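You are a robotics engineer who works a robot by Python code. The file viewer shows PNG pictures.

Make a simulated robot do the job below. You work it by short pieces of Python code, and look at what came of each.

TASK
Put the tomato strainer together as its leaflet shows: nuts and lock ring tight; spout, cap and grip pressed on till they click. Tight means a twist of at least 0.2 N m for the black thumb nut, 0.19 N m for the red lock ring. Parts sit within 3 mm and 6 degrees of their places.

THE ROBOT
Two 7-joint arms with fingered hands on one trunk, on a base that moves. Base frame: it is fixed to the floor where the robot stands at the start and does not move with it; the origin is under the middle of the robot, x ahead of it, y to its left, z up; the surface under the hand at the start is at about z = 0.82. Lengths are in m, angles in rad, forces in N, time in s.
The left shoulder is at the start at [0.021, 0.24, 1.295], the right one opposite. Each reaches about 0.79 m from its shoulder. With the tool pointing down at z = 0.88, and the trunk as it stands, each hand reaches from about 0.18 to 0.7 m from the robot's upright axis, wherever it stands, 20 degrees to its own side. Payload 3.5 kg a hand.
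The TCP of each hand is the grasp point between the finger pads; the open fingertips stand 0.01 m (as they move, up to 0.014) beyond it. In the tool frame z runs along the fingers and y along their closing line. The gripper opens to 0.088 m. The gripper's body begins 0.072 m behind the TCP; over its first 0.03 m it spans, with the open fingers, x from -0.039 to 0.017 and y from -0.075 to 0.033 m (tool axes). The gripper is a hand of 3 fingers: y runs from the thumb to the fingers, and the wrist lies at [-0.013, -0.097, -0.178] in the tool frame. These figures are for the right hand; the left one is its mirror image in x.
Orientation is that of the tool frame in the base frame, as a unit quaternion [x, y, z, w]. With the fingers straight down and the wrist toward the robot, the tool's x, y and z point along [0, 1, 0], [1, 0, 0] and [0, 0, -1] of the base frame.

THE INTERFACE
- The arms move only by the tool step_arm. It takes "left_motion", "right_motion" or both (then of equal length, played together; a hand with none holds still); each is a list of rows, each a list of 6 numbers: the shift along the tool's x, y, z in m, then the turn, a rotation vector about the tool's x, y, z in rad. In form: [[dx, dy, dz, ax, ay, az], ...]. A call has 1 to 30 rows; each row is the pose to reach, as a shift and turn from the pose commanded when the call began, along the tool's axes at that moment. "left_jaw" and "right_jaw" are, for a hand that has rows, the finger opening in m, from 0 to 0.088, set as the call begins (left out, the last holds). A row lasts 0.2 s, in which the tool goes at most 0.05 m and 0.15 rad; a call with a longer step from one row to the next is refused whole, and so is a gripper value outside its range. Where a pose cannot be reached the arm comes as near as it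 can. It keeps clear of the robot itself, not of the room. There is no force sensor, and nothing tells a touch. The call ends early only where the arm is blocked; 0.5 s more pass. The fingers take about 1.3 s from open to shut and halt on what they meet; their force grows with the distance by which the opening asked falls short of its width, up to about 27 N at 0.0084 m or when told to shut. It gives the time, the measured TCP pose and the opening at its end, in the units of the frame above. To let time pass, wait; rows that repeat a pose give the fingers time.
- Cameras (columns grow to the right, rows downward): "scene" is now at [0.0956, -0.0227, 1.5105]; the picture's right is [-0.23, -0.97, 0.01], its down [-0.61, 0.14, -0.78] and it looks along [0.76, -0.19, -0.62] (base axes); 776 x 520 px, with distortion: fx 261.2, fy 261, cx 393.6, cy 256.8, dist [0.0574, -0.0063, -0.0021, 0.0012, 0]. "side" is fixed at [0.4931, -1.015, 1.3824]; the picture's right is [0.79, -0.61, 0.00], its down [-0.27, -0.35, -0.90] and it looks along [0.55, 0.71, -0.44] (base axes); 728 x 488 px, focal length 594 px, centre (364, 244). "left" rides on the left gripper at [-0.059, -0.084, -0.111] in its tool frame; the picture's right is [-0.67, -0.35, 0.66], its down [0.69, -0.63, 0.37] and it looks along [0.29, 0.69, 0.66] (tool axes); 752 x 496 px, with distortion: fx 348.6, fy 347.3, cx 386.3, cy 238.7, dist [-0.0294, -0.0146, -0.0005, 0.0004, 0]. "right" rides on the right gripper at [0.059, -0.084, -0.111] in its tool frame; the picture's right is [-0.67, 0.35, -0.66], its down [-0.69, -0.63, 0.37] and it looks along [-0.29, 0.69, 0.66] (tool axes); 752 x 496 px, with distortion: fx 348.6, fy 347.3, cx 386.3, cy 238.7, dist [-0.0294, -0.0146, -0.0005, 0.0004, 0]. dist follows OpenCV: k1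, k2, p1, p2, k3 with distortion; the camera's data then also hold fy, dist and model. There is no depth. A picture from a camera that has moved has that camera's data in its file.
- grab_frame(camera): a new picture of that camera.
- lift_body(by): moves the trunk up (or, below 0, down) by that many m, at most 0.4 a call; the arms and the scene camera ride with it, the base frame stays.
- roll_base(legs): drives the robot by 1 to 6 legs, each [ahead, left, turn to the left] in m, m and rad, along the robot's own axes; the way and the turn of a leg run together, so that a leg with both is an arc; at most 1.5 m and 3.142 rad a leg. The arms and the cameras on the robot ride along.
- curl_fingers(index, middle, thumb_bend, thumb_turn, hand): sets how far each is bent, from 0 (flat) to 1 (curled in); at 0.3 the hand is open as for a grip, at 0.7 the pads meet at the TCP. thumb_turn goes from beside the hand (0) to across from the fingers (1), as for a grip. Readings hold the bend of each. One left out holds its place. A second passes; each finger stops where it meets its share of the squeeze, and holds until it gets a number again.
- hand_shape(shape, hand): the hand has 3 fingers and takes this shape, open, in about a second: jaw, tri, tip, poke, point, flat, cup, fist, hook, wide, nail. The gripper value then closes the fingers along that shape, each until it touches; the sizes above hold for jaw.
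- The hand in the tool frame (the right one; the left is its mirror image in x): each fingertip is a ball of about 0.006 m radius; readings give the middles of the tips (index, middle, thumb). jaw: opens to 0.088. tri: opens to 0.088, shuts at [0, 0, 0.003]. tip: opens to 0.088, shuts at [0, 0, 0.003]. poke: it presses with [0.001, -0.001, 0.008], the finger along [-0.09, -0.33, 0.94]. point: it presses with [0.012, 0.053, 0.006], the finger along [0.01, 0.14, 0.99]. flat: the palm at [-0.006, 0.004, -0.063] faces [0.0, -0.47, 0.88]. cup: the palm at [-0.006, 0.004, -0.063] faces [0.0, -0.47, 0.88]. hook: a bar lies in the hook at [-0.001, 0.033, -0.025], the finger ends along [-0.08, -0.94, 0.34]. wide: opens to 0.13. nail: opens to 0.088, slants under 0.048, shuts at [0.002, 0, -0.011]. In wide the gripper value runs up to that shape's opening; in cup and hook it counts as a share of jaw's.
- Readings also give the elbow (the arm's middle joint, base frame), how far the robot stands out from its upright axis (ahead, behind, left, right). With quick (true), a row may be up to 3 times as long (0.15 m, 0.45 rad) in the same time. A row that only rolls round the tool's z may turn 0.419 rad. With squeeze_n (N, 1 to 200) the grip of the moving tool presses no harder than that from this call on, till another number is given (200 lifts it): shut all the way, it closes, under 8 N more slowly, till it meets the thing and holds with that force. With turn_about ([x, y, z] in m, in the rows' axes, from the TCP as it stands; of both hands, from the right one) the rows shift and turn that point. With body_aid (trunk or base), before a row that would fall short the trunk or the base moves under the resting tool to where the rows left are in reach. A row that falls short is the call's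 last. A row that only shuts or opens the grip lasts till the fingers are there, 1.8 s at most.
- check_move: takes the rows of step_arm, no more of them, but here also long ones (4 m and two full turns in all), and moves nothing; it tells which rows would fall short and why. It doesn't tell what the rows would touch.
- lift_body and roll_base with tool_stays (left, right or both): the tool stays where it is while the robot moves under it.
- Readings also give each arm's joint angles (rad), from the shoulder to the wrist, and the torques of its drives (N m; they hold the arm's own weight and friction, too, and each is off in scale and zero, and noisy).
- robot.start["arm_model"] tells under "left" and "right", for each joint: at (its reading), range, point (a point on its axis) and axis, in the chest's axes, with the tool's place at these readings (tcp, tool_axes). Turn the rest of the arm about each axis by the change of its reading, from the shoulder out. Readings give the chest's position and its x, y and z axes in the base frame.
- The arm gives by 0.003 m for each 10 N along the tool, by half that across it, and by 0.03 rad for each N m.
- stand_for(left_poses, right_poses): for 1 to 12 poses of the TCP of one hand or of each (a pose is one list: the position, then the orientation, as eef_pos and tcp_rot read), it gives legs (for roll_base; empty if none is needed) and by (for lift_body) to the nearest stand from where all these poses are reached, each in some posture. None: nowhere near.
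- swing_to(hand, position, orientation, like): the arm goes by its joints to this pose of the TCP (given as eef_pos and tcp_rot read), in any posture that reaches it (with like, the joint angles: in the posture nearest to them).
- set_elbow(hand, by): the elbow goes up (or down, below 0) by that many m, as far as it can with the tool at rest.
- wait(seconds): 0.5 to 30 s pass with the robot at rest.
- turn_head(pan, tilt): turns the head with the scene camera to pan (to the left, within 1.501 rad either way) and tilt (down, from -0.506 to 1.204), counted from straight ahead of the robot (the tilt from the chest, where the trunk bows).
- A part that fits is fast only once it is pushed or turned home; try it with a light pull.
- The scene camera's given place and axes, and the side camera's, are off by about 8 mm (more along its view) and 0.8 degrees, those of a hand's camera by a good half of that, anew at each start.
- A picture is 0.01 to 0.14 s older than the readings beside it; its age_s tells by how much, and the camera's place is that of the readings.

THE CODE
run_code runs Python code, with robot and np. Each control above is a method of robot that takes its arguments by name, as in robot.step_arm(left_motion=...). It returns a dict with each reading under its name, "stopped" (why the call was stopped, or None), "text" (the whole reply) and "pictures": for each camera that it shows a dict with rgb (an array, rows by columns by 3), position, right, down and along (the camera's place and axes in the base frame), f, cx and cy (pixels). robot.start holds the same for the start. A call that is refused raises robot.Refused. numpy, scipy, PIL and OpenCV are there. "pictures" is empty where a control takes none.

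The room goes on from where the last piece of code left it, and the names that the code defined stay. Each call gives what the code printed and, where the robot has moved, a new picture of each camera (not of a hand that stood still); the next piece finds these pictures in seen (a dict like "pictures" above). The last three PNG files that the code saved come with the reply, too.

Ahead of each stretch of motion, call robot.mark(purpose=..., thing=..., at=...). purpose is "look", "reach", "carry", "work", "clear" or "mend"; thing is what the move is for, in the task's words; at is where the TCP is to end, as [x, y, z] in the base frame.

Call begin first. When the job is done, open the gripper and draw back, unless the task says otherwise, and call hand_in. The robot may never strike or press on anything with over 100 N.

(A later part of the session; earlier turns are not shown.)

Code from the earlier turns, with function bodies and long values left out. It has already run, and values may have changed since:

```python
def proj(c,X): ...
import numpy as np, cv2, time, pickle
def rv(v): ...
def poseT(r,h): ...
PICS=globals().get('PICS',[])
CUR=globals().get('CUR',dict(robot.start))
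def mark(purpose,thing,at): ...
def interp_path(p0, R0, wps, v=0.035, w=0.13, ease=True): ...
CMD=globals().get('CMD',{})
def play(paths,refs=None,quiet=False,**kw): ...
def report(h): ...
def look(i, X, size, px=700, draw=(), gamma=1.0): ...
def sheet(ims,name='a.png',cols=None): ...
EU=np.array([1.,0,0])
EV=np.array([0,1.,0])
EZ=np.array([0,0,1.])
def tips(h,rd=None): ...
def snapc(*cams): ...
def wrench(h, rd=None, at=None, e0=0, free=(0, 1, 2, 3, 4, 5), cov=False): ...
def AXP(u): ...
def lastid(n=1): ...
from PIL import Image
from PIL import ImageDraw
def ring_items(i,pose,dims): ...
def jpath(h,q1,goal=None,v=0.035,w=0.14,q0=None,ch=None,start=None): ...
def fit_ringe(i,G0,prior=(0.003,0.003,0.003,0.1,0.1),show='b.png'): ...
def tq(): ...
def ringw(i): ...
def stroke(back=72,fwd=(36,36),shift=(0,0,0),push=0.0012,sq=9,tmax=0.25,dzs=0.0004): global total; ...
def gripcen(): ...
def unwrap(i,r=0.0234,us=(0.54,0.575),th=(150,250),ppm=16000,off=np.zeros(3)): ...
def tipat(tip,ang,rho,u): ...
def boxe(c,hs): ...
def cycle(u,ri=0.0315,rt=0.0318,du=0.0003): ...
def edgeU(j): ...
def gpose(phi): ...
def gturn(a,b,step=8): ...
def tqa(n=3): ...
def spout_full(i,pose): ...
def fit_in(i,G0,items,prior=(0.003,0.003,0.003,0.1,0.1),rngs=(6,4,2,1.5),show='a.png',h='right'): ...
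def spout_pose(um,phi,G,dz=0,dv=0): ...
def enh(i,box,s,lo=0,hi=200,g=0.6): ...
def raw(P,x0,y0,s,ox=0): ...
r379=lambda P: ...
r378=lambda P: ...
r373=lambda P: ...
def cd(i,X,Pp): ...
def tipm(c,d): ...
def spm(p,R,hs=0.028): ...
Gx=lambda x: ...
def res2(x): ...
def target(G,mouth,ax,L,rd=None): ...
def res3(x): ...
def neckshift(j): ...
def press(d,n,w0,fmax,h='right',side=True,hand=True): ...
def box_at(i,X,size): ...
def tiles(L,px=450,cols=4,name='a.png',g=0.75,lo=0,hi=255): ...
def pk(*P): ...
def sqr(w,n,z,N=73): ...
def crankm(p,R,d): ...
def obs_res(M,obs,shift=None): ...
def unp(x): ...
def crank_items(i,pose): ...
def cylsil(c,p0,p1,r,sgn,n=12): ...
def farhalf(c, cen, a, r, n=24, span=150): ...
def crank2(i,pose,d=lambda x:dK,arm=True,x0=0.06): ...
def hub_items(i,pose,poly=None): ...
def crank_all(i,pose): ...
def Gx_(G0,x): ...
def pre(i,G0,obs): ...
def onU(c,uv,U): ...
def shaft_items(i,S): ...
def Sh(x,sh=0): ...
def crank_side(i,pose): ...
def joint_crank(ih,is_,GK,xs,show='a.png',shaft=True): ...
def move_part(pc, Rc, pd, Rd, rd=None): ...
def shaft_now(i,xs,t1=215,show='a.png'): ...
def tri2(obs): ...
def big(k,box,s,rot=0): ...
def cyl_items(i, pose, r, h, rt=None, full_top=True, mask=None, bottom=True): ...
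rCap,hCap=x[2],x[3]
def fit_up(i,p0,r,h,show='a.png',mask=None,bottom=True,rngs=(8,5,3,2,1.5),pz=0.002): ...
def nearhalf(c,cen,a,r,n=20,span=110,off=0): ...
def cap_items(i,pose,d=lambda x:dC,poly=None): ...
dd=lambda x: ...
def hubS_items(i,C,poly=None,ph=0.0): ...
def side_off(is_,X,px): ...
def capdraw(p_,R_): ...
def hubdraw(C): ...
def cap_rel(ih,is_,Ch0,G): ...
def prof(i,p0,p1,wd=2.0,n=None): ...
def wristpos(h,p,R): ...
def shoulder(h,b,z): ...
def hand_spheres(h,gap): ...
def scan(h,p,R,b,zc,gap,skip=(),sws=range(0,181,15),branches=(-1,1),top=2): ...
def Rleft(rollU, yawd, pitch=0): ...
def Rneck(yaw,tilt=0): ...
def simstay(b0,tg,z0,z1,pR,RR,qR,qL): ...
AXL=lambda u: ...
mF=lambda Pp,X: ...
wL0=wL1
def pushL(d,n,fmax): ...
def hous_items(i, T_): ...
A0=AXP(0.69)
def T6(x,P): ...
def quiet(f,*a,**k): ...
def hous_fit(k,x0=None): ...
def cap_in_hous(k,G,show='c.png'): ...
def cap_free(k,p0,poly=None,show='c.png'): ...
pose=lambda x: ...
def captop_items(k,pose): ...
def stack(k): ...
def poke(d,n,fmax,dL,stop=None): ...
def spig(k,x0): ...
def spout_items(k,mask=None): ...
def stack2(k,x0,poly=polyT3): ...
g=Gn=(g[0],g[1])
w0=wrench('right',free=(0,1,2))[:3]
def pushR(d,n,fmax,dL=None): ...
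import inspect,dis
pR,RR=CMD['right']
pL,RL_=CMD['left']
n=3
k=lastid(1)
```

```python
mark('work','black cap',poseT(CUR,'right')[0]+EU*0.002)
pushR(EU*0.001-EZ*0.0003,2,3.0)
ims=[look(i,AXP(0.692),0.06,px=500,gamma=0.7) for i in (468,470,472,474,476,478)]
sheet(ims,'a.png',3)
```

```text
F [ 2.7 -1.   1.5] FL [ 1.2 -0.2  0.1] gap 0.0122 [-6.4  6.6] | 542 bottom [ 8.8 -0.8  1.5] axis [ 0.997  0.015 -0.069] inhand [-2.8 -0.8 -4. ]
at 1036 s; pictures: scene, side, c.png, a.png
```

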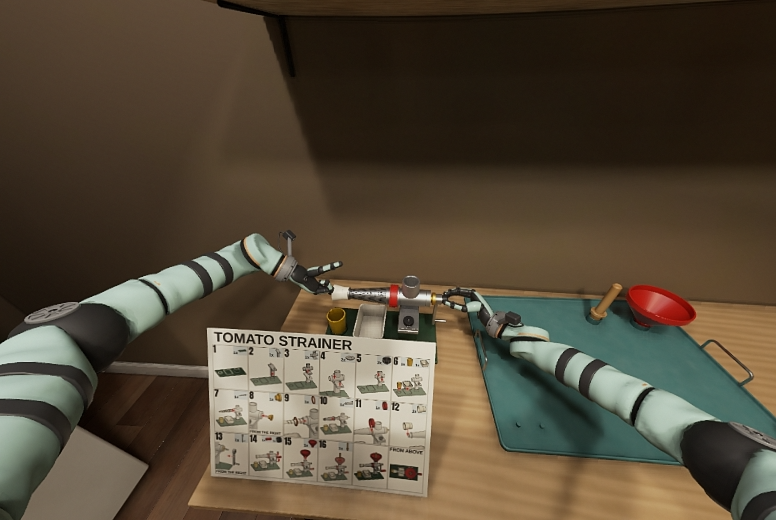

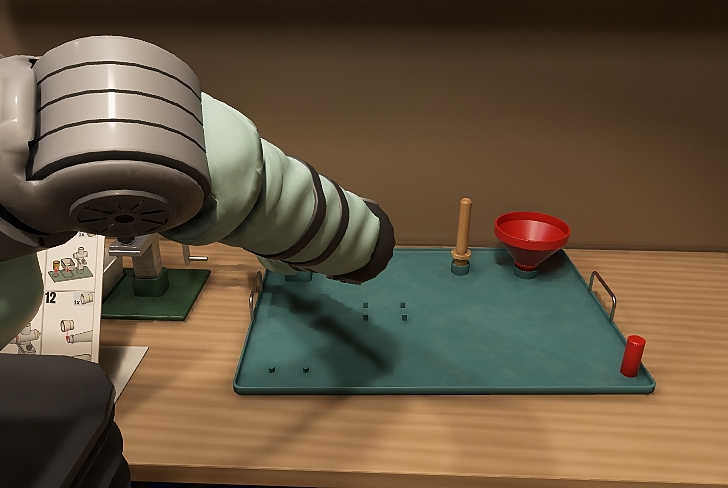

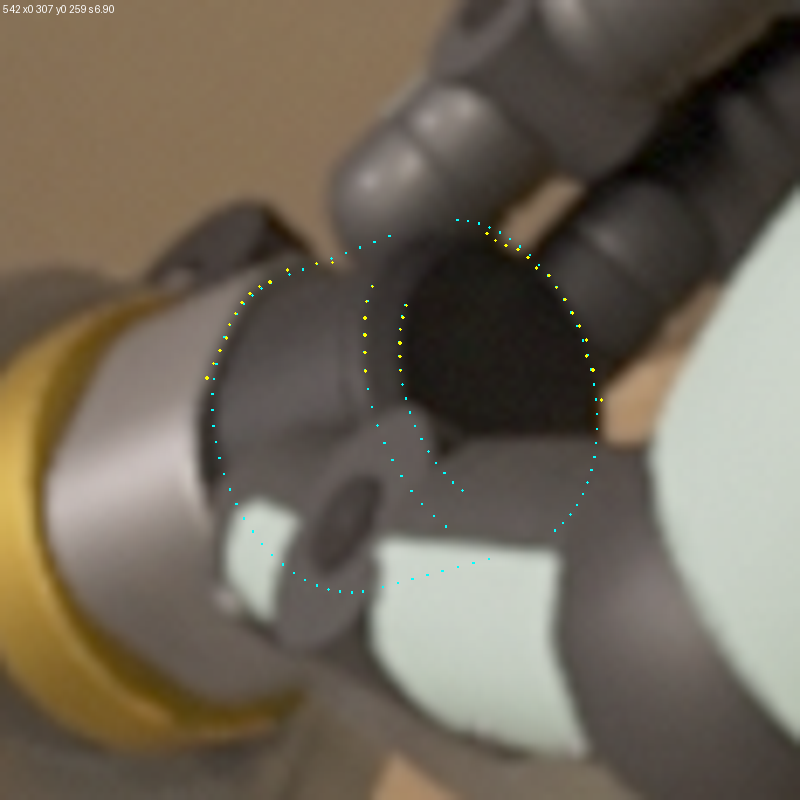

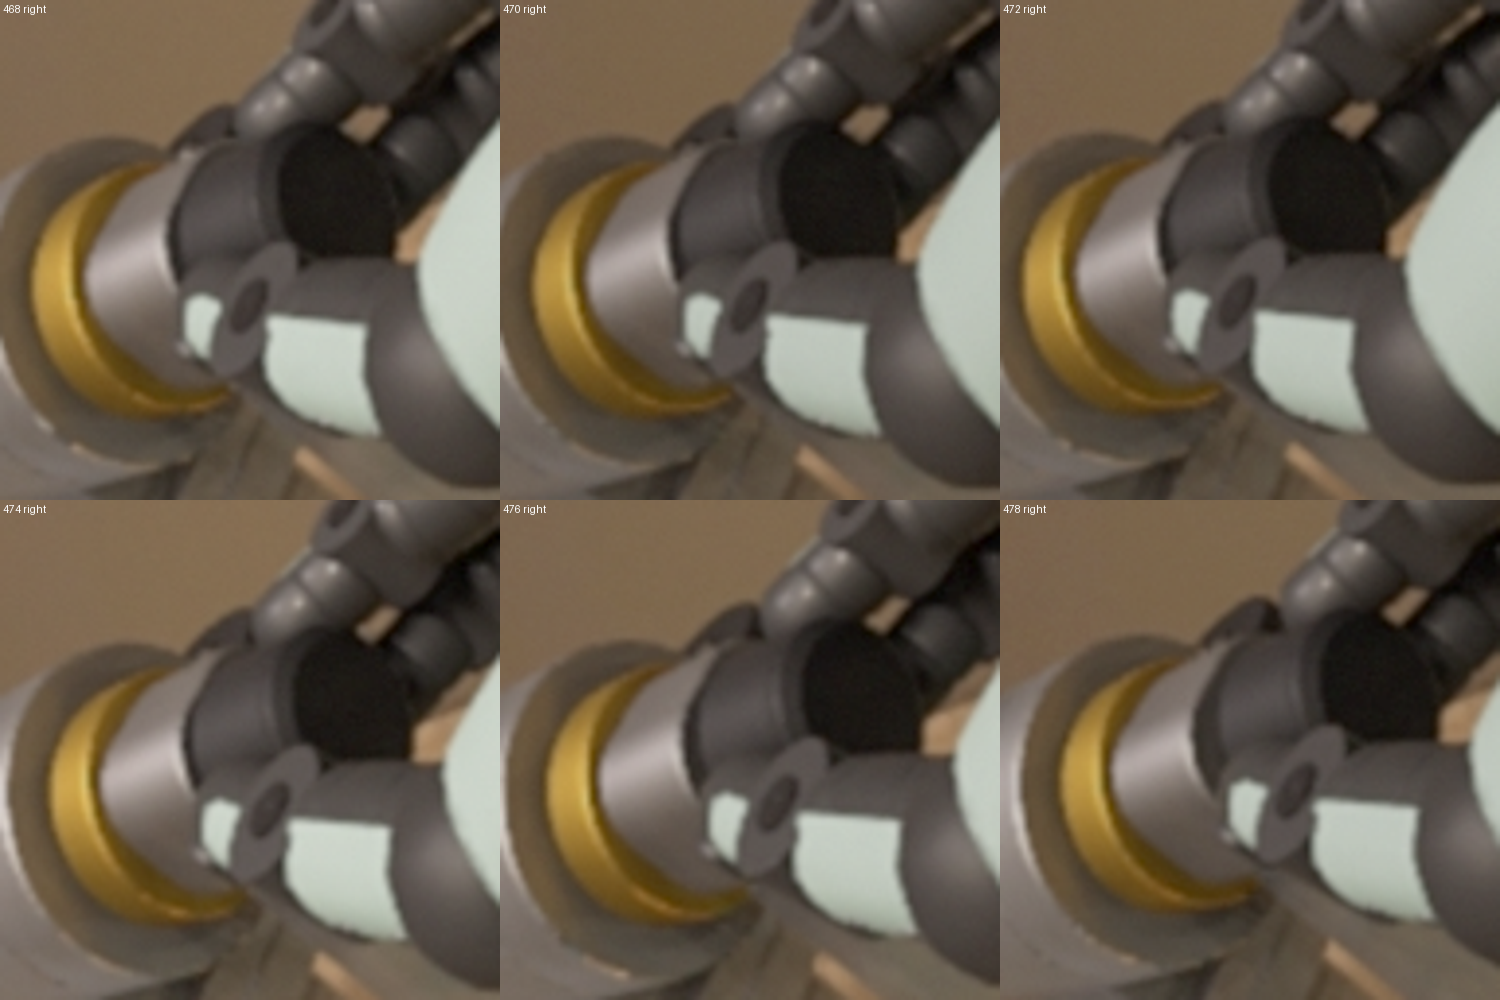

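```python
L=[]
for i in range(100,460):
    c=PICS[i]
    if c['cam'] in('right','left'):
        d=np.linalg.norm(c['position']-AXP(0.69))
        u=proj(c,AXP(0.69))
        if d<0.3 and (AXP(0.69)-c['position'])@c['along']>0.03 and 0<u[0]<752 and 0<u[1]<496: L.append((i,c['cam'][0],round(d,3)))
print(L)
```

```text
[(100, 'r', np.float64(0.107)), (101, 'r', np.float64(0.133)), (136, 'r', np.float64(0.132)), (137, 'r', np.float64(0.126)), (138, 'r', np.float64(0.118)), (139, 'r', np.float64(0.112)), (141, 'r', np.float64(0.126)), (142, 'r', np.float64(0.128)), (143, 'r', np.float64(0.127)), (144, 'r', np.float64(0.128)), (145, 'r', np.float64(0.128)), (146, 'r', np.float64(0.127)), (147, 'r', np.float64(0.109)), (148, 'r', np.float64(0.127)), (149, 'r', np.float64(0.127)), (150, 'r', np.float64(0.126)), (151, 'r', np.float64(0.128)), (152, 'r', np.float64(0.126)), (153, 'r', np.float64(0.127)), (154, 'r', np.float64(0.125)), (155, 'r', np.float64(0.122)), (156, 'r', np.float64(0.123)), (157, 'r', np.float64(0.121)), (158, 'r', np.float64(0.126)), (159, 'r', np.float64(0.126)), (160, 'r', np.float64(0.127)), (161, 'r', np.float64(0.127)), (162, 'r', np.float64(0.126)), (163, 'r', np.float64(0.125)), (164, 'r', np.float64(0.126)), (165, 'r', np.float64(0.126)), (166, 'r', np.float64(0.108)), (167, 'r', np.float64(0.107)), (168, 'r', np.float64(0.122)), (169, 'r', np.float64(0.111)), (170, 'r', np.float64(0.105)), (199, 'r', np.float64(0.129)), (200, 'r', np.float64(0.111)), (201, 'r', np.float64(0.108)), (202, 'r', np.float64(0.106)), (207, 'r', np.float64(0.294)), (208, 'r', np.float64(0.279)), (209, 'r', np.float64(0.279)), (210, 'r', np.float64(0.279)), (211, 'r', np.float64(0.278)), (212, 'r', np.float64(0.277)), (222, 'r', np.float64(0.234)), (228, 'r', np.float64(0.287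)), (230, 'r', np.float64(0.268)), (232, 'r', np.float64(0.273)), (242, 'r', np.float64(0.201)), (244, 'r', np.float64(0.179)), (246, 'r', np.float64(0.171)), (248, 'r', np.float64(0.158)), (250, 'r', np.float64(0.148)), (252, 'r', np.float64(0.161)), (254, 'r', np.float64(0.161)), (257, 'r', np.float64(0.159)), (259, 'r', np.float64(0.156)), (261, 'r', np.float64(0.154)), (284, 'r', np.float64(0.28)), (285, 'r', np.float64(0.26)), (286, 'r', np.float64(0.264)), (287, 'r', np.float64(0.256)), (330, 'r', np.float64(0.286)), (332, 'r', np.float64(0.268)), (334, 'r', np.float64(0.268)), (337, 'r', np.float64(0.266)), (345, 'r', np.float64(0.264)), (346, 'r', np.float64(0.264)), (353, 'r', np.float64(0.264)), (354, 'r', np.float64(0.263)), (356, 'r', np.float64(0.262)), (358, 'r', np.float64(0.261)), (360, 'r', np.float64(0.263)), (362, 'r', np.float64(0.259)), (364, 'r', np.float64(0.259)), (366, 'r', np.float64(0.261)), (367, 'r', np.float64(0.261)), (368, 'r', np.float64(0.263)), (369, 'r', np.float64(0.263)), (370, 'r', np.float64(0.262)), (371, 'r', np.float64(0.262)), (412, 'r', np.float64(0.195)), (415, 'r', np.float64(0.181)), (418, 'r', np.float64(0.177)), (420, 'r', np.float64(0.175)), (422, 'r', np.float64(0.172)), (424, 'r', np.float64(0.168)), (426, 'r', np.float64(0.166)), (428, 'r', np.float64(0.165)), (430, 'r', np.float64(0.163)), (432, 'r', np.float64(0.161)), (434, 'r', np.float64(0.159)), (436, 'r', np.float64(0.157)), (438, 'r', np.float64(0.156)), (440, 'r', np.float64(0.214)), (445, 'r', np.float64(0.19)), (447, 'r', np.float64(0.18)), (449, 'r', np.float64(0.178)), (451, 'r', np.float64(0.178)), (454, 'r', np.float64(0.175)), (456, 'r', np.float64(0.177)), (458, 'r', np.float64(0.173))]
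at 1036 s; pictures: none, as the robot has not moved
```

```python
ims=[look(i,AXP(0.69),0.08,px=480,gamma=0.65) for i in (242,261,412,415,438,440,445,447,449)]
sheet(ims,'a.png',3)
```

```text
at 1036 s; pictures: a.png
```

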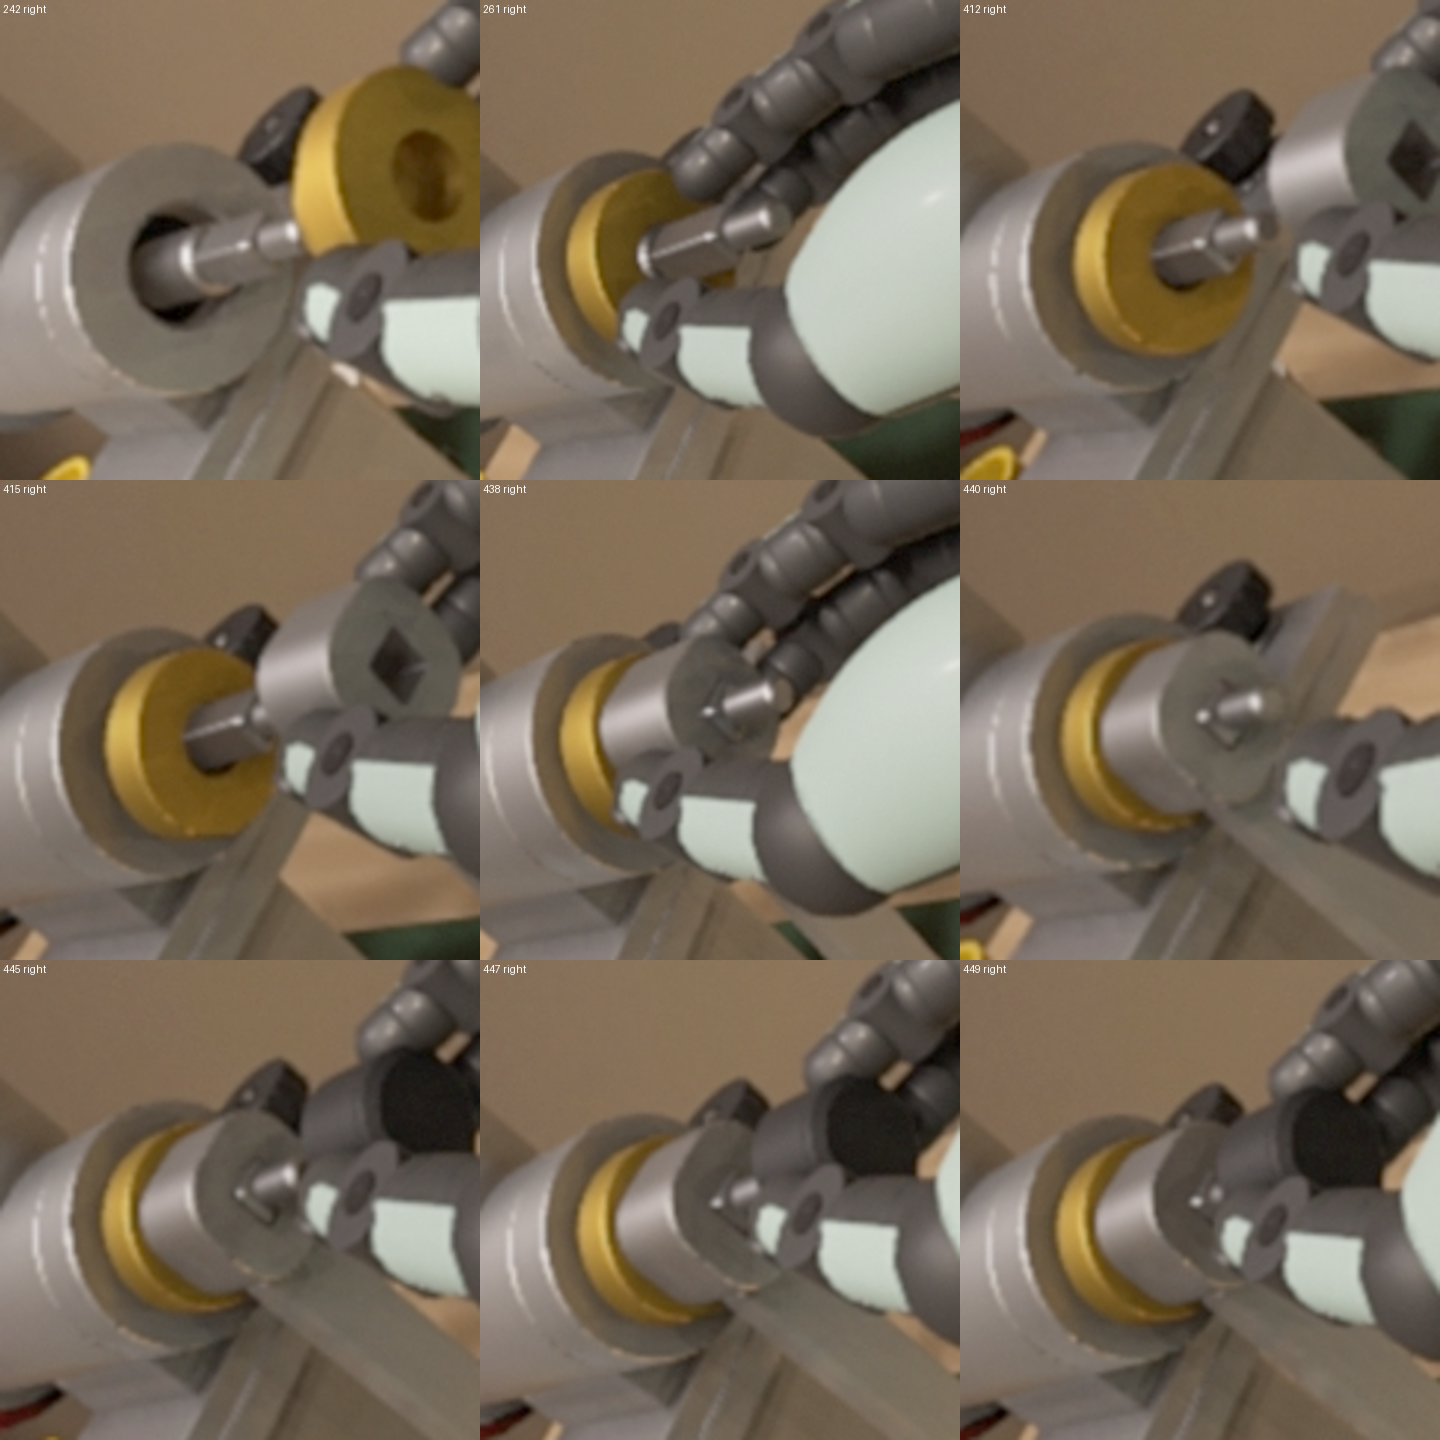

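```python
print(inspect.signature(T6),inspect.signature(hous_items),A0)
r=hous_fit(440); print(r)
dis.dis(cap_in_hous)
```

```text
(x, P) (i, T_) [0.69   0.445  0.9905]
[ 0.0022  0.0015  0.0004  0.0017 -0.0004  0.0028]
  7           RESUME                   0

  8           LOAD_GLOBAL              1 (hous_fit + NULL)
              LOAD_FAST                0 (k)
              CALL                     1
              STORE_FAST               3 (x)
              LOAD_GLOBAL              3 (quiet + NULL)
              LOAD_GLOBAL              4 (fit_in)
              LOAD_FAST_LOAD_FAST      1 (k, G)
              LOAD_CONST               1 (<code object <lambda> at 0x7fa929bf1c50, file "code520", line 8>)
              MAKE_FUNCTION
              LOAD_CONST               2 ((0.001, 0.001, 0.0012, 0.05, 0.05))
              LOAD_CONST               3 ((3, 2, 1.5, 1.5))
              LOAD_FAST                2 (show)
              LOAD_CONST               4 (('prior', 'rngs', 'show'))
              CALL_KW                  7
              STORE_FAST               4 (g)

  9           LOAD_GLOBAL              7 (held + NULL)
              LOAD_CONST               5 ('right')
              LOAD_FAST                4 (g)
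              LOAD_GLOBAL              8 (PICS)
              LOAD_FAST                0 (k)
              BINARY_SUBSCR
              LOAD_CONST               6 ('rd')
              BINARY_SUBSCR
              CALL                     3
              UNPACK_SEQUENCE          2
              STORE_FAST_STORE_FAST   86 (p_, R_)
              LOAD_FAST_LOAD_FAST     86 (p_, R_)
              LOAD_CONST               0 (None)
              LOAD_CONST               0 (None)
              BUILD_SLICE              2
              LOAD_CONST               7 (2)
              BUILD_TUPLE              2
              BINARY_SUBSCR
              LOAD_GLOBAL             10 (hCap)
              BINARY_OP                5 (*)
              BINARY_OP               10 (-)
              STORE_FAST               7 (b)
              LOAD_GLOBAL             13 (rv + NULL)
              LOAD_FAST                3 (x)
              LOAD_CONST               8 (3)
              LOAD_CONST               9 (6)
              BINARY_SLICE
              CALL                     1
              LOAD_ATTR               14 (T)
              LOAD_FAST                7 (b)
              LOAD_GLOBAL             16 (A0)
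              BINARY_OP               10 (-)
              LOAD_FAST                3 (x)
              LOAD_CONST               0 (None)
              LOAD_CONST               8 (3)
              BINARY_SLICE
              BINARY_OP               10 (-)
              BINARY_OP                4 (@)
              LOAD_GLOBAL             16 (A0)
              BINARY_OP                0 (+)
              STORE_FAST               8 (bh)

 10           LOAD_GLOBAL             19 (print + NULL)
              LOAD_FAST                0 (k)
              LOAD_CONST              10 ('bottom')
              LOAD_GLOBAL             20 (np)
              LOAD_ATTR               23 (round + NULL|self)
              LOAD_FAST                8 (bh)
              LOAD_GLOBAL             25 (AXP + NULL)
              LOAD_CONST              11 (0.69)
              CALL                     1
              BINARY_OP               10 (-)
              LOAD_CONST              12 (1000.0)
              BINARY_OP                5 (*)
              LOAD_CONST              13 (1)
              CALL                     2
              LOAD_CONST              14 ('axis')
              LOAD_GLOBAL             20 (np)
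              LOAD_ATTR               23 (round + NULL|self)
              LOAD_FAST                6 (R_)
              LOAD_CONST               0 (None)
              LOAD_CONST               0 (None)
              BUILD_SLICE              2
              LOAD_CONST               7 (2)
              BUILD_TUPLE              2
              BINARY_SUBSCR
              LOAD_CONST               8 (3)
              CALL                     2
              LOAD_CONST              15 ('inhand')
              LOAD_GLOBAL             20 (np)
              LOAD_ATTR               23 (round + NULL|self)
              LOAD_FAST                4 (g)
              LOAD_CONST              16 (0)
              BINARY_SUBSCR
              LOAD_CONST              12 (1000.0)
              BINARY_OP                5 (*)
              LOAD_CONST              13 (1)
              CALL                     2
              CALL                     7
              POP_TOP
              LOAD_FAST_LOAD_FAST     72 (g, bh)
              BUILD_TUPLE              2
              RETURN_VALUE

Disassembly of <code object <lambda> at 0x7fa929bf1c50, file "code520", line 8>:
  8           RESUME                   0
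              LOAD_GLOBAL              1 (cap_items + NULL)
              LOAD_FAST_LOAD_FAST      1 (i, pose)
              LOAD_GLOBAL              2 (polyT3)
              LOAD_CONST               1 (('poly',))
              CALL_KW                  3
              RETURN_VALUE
at 1036 s; pictures: none, as the robot has not moved
```

```python
def scale_pic(k,marks,size=0.05,px=760,u0=-0.002,x=None):
    x=quiet(hous_fit,k) if x is None else x
    c=PICS[k]; X=T6(x,AXP(0.69+u0)[None])[0]
    u=proj(c,X); d=(X-c['position'])@c['along']; hw=int(size/2/d*c['f']); x0,y0=int(u[0])-hw,int(u[1])-hw; s=px/(2*hw)
    a=np.asarray(Image.fromarray(c['rgb']).crop((x0,y0,x0+2*hw,y0+2*hw)).resize((px,px),Image.BICUBIC)).astype(float)
    im=Image.fromarray((255*(a/255)**0.65).astype(np.uint8)); dr=ImageDraw.Draw(im)
    for uu,r,col in marks:
        t=np.linspace(0,2*np.pi,40); P=AXP(0.69+uu/1000)+r*(np.outer(np.cos(t),EV)+np.outer(np.sin(t),EZ))
        q=(proj(c,T6(x,P))+0.5-[x0,y0])*s
        for a_,b_ in q: dr.ellipse((a_-1,b_-1,a_+1,b_+1),fill=col)
    dr.text((3,3),str(k),fill='white')
    return im
ims=[scale_pic(242,[(-11,0.006,'red'),(4,0.0057,'cyan'),(14,0.0035,'lime')]),scale_pic(261,[(-11,0.006,'red'),(4,0.0057,'cyan'),(14,0.0035,'lime'),(-11.1,0.017,'blue')]),scale_pic(412,[(-11,0.006,'red'),(4,0.0057,'cyan'),(14,0.0035,'lime'),(-11.1,0.017,'blue')]),scale_pic(440,[(2.7,0.013,'red'),(4,0.0057,'cyan'),(14,0.0035,'lime')])]
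sheet(ims,'a.png',2)
```

```text
at 1036 s; pictures: a.png
```

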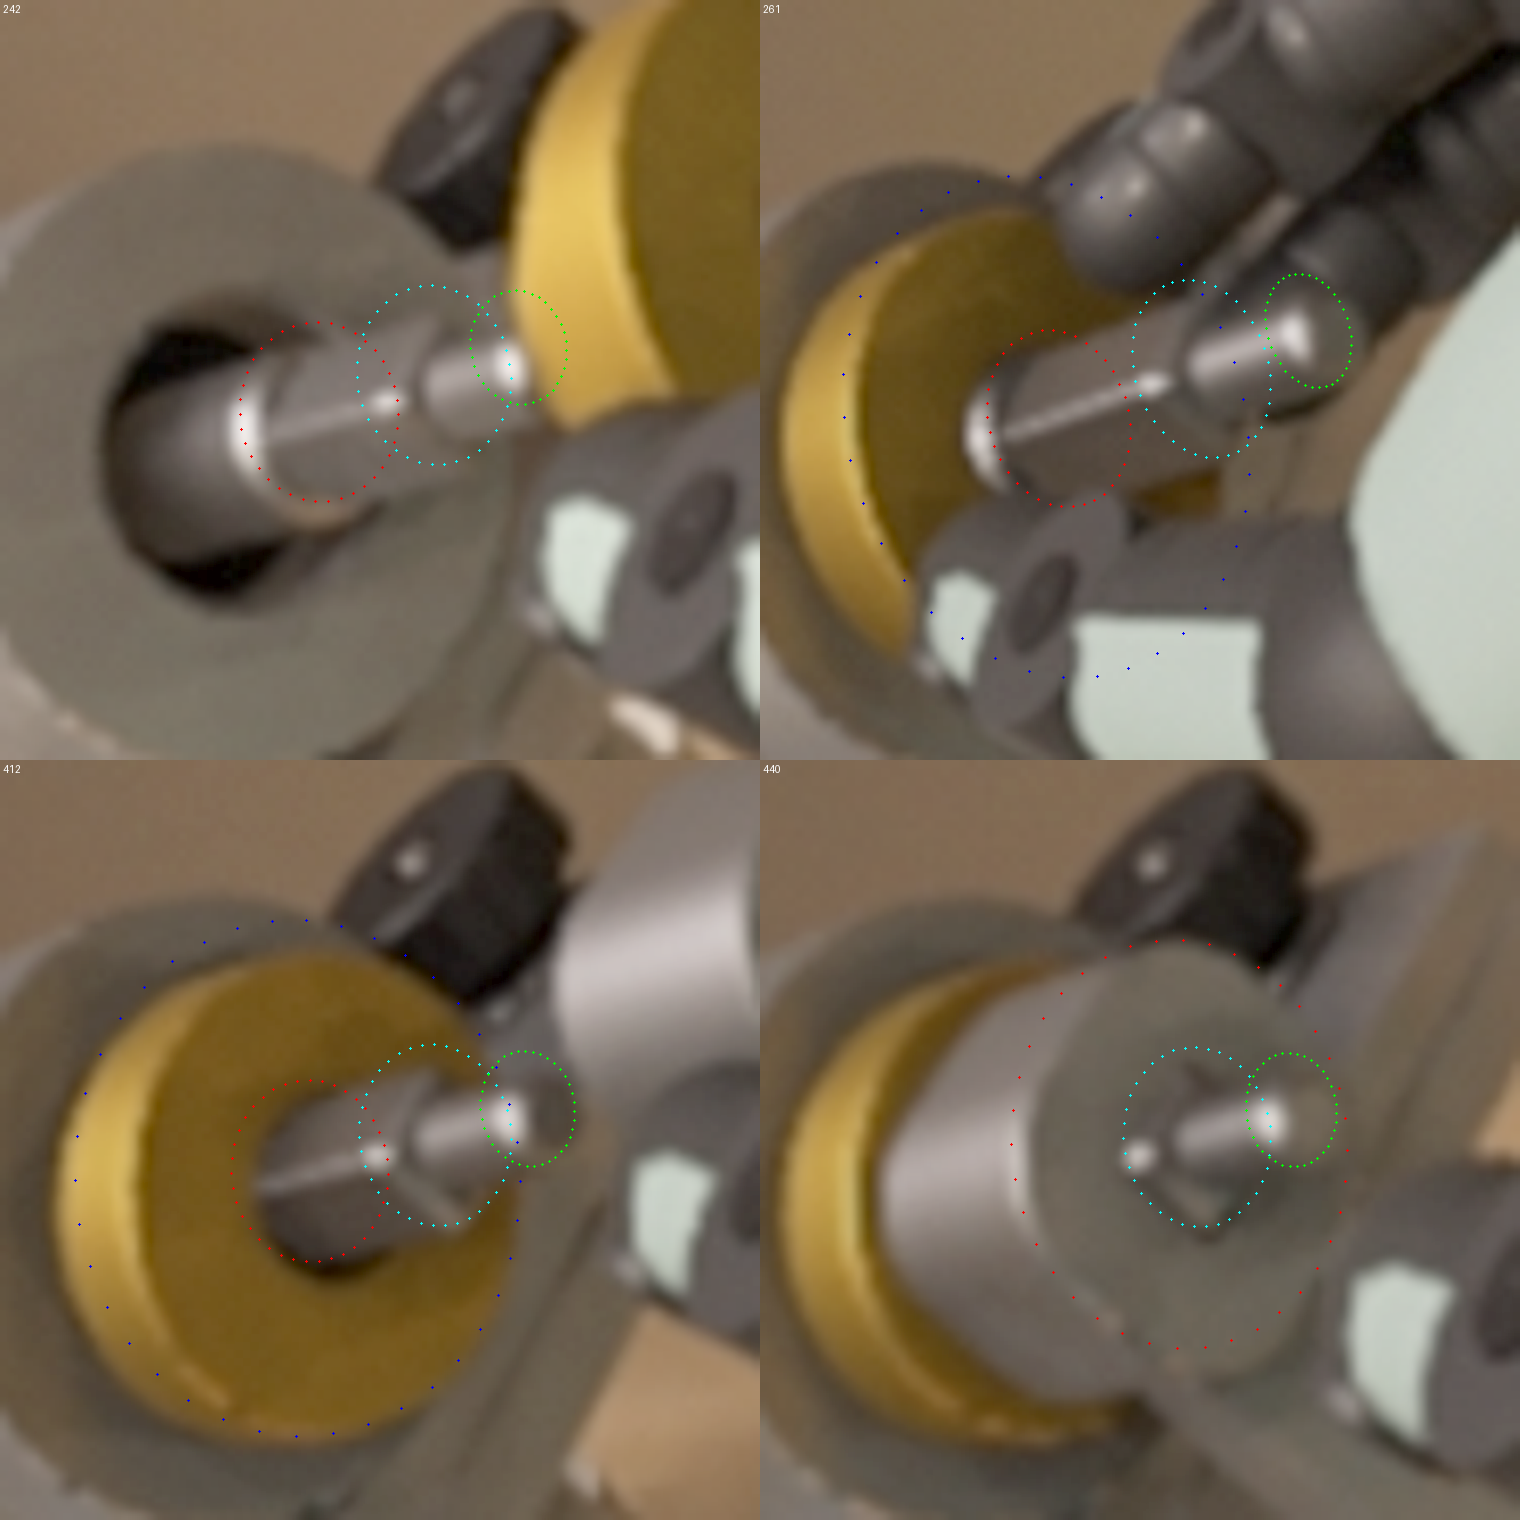

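```python
ims=[scale_pic(k,[(2.7,0.0115,'red'),(4,0.0057,'cyan'),(14,0.0035,'lime')],px=500,size=0.06,u0=0.005) for k in range(524,533)]
sheet(ims,'a.png',3)
```

```text
at 1036 s; pictures: a.png
```

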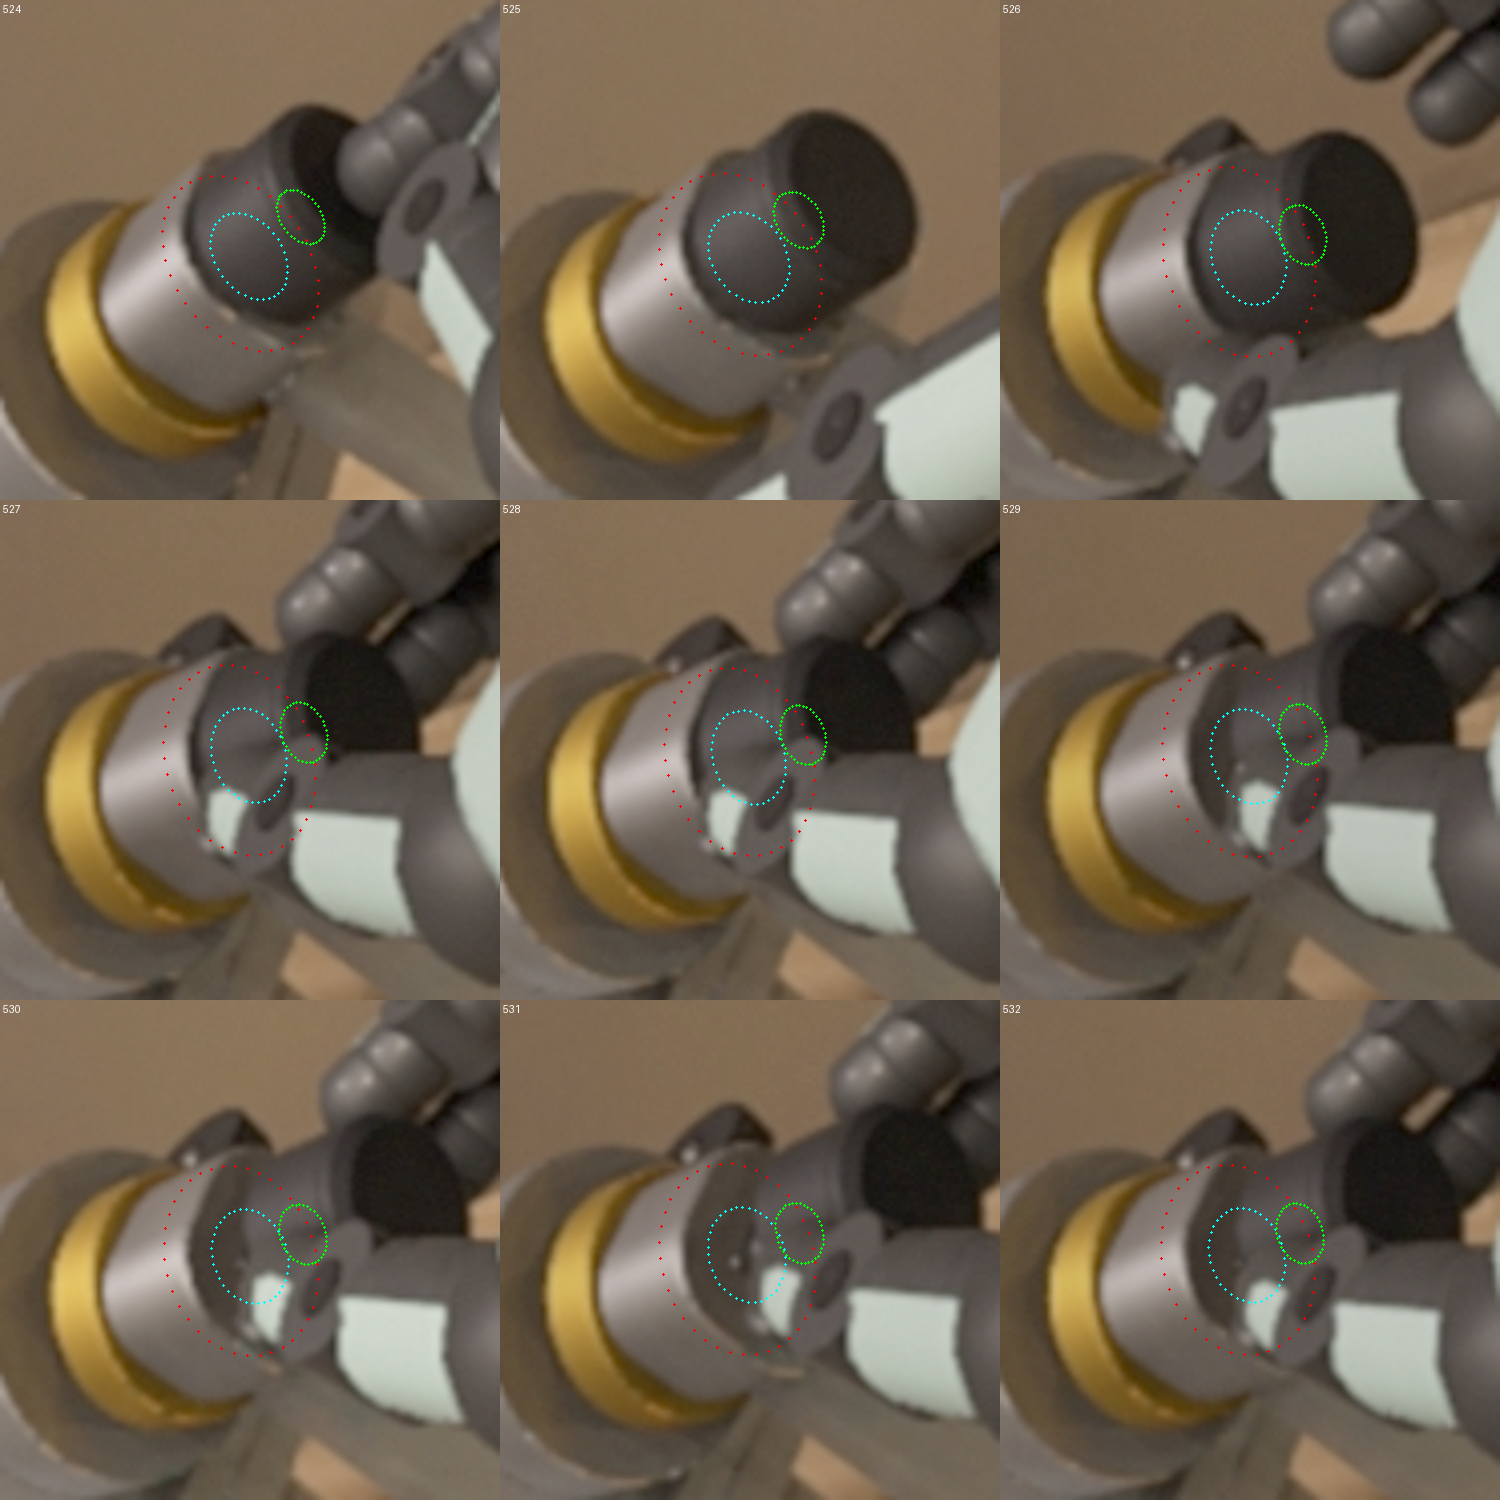

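```python
ims=[scale_pic(k,[(4,0.0057,'cyan'),(8.5,0.0057,'red')],px=750,size=0.036,u0=0.006) for k in (440,531,529,449)]
sheet(ims,'a.png',2)
```

```text
at 1036 s; pictures: a.png
```

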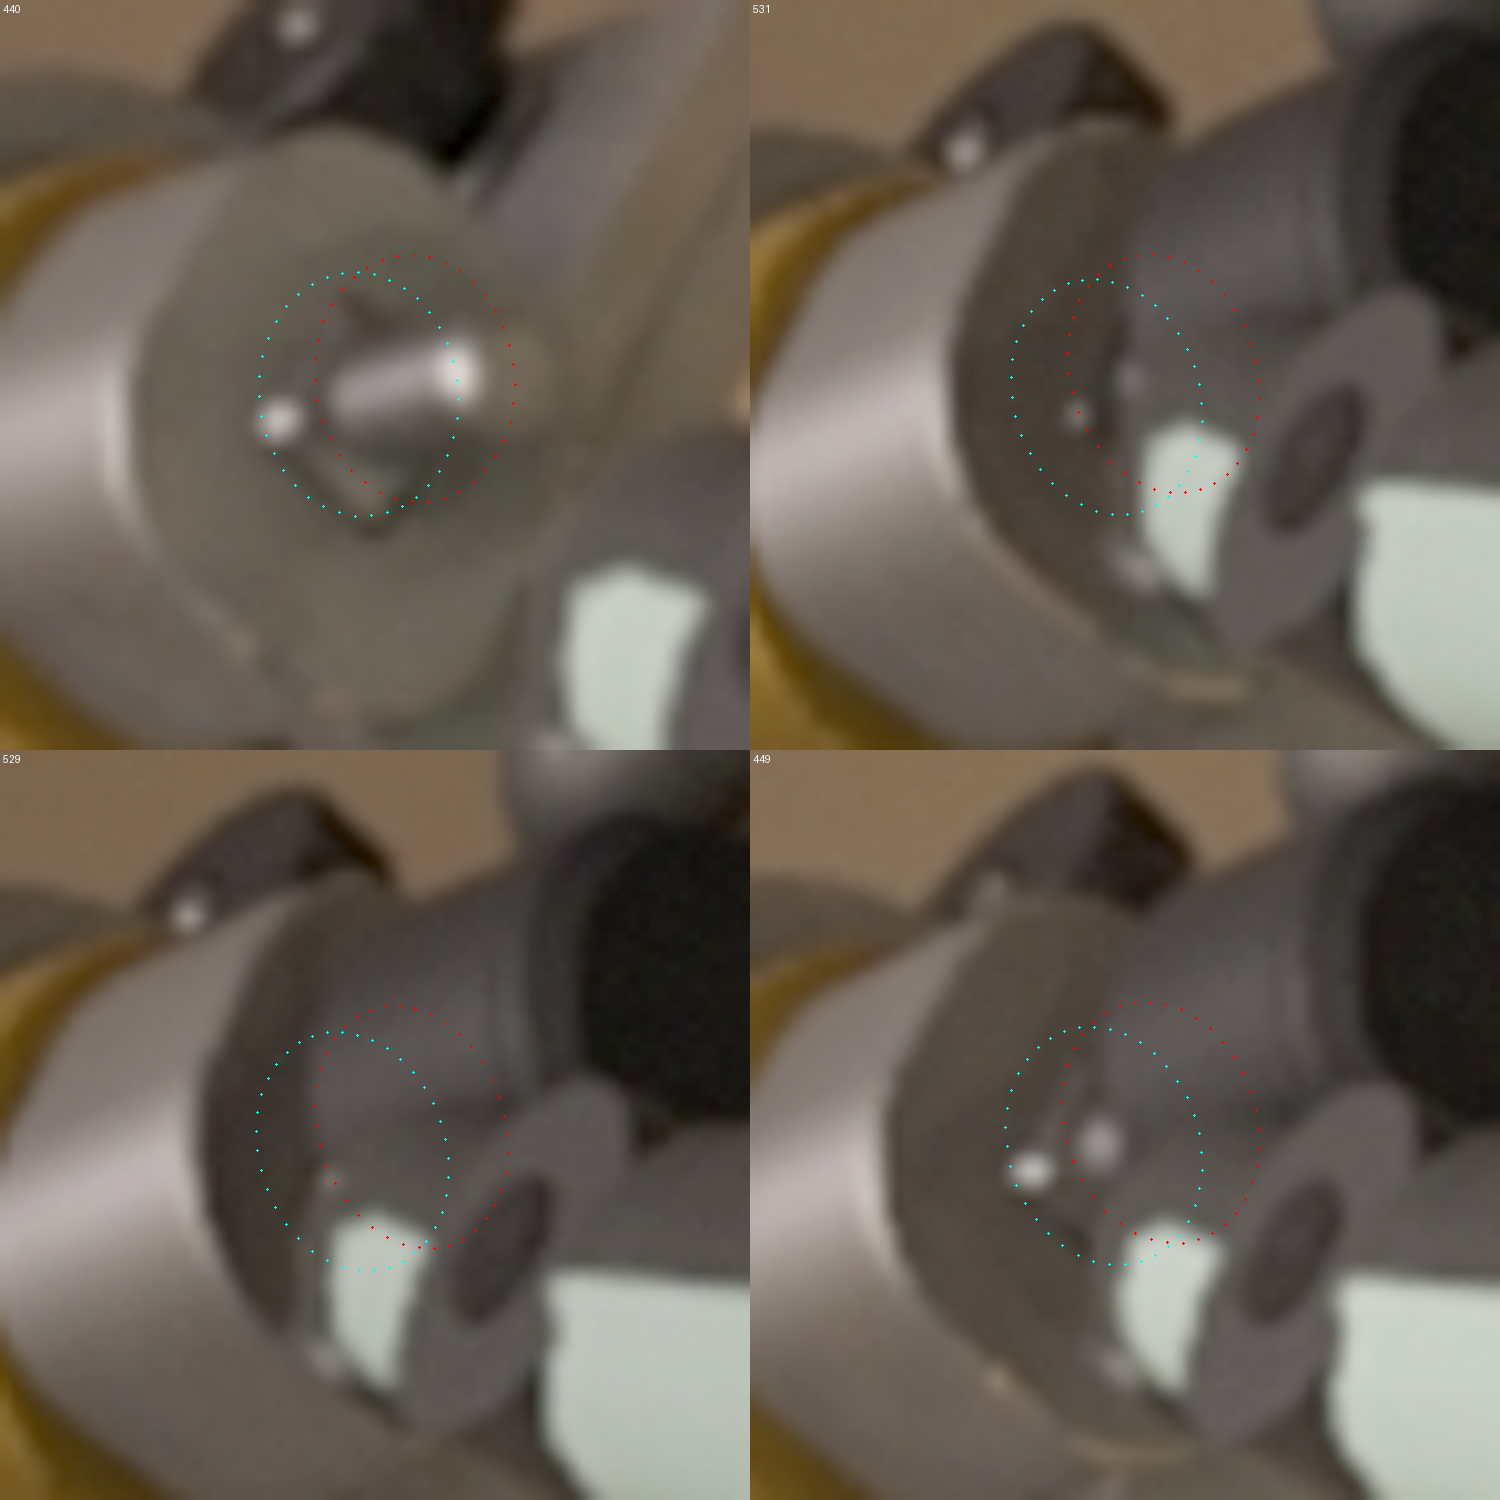

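```python
x=quiet(hous_fit,542); pT,RT=poseT(CUR,'right')
th=rv(x[3:6]).T@(pT-A0-x[:3]); print('hCap',hCap,'TCP in housing frame mm',np.round(th*1000,1))
pR,RR=CMD['right']; print('cmd-meas',np.round((pR-pT)*1000,1))
dU=th[0]-0.0065
p1=pR-EU*0.0012-EZ*0.0007
p2=p1-EU*(dU-0.0005)
mark('reach','crank hub',p2)
path=[(p1,RR)]*4+interp_path(p1,RR,[(p2,RR)],0.008,0.1)
quiet(play,{'right':[(p1,RR)]})
quiet(play,{'right':path},right_jaw=0.036)
report('right')
w0n=wrench('right',free=(0,1,2))[:3]; print('F',np.round(w0n-w0[:3],1))
quiet(snapc,'right'); k=lastid(1); print(k,stack(k))
print(np.round((np.array(tips('right',CUR))-A0-quiet(hous_fit,k)[:3])*1000,1))
scale_pic(k,[(7,0.0115,'red'),(8.3+hCap*1000,0.0095,'cyan')],px=800,size=0.08,u0=0.006).save('a.png')
```

```text
hCap 0.014631415183583288 TCP in housing frame mm [19.4  0.5  3.3]
cmd-meas [ 1.   1.3 -1.9]
right t 1039.5 [ 0.9871 -0.0435 -0.8346] dp [  287.8  -490.7 -1825. ] dr [-490. 1516. -483.] gap 0.0344 elb [ 1.1   -0.494 -0.869] q [ 0.81  0.62 -1.09  1.08  0.3   0.55  2.02] chz 1.269
F [ 10.3   2.9 -14.9]
543 (array([-6. , 10.4]), np.float64(2.0))
[[  299.9  -468.  -1836.3]
 [  286.1  -467.3 -1837.5]
 [  296.1  -505.2 -1807.7]]
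at 1040 s; pictures: scene, right, side, a.png
```

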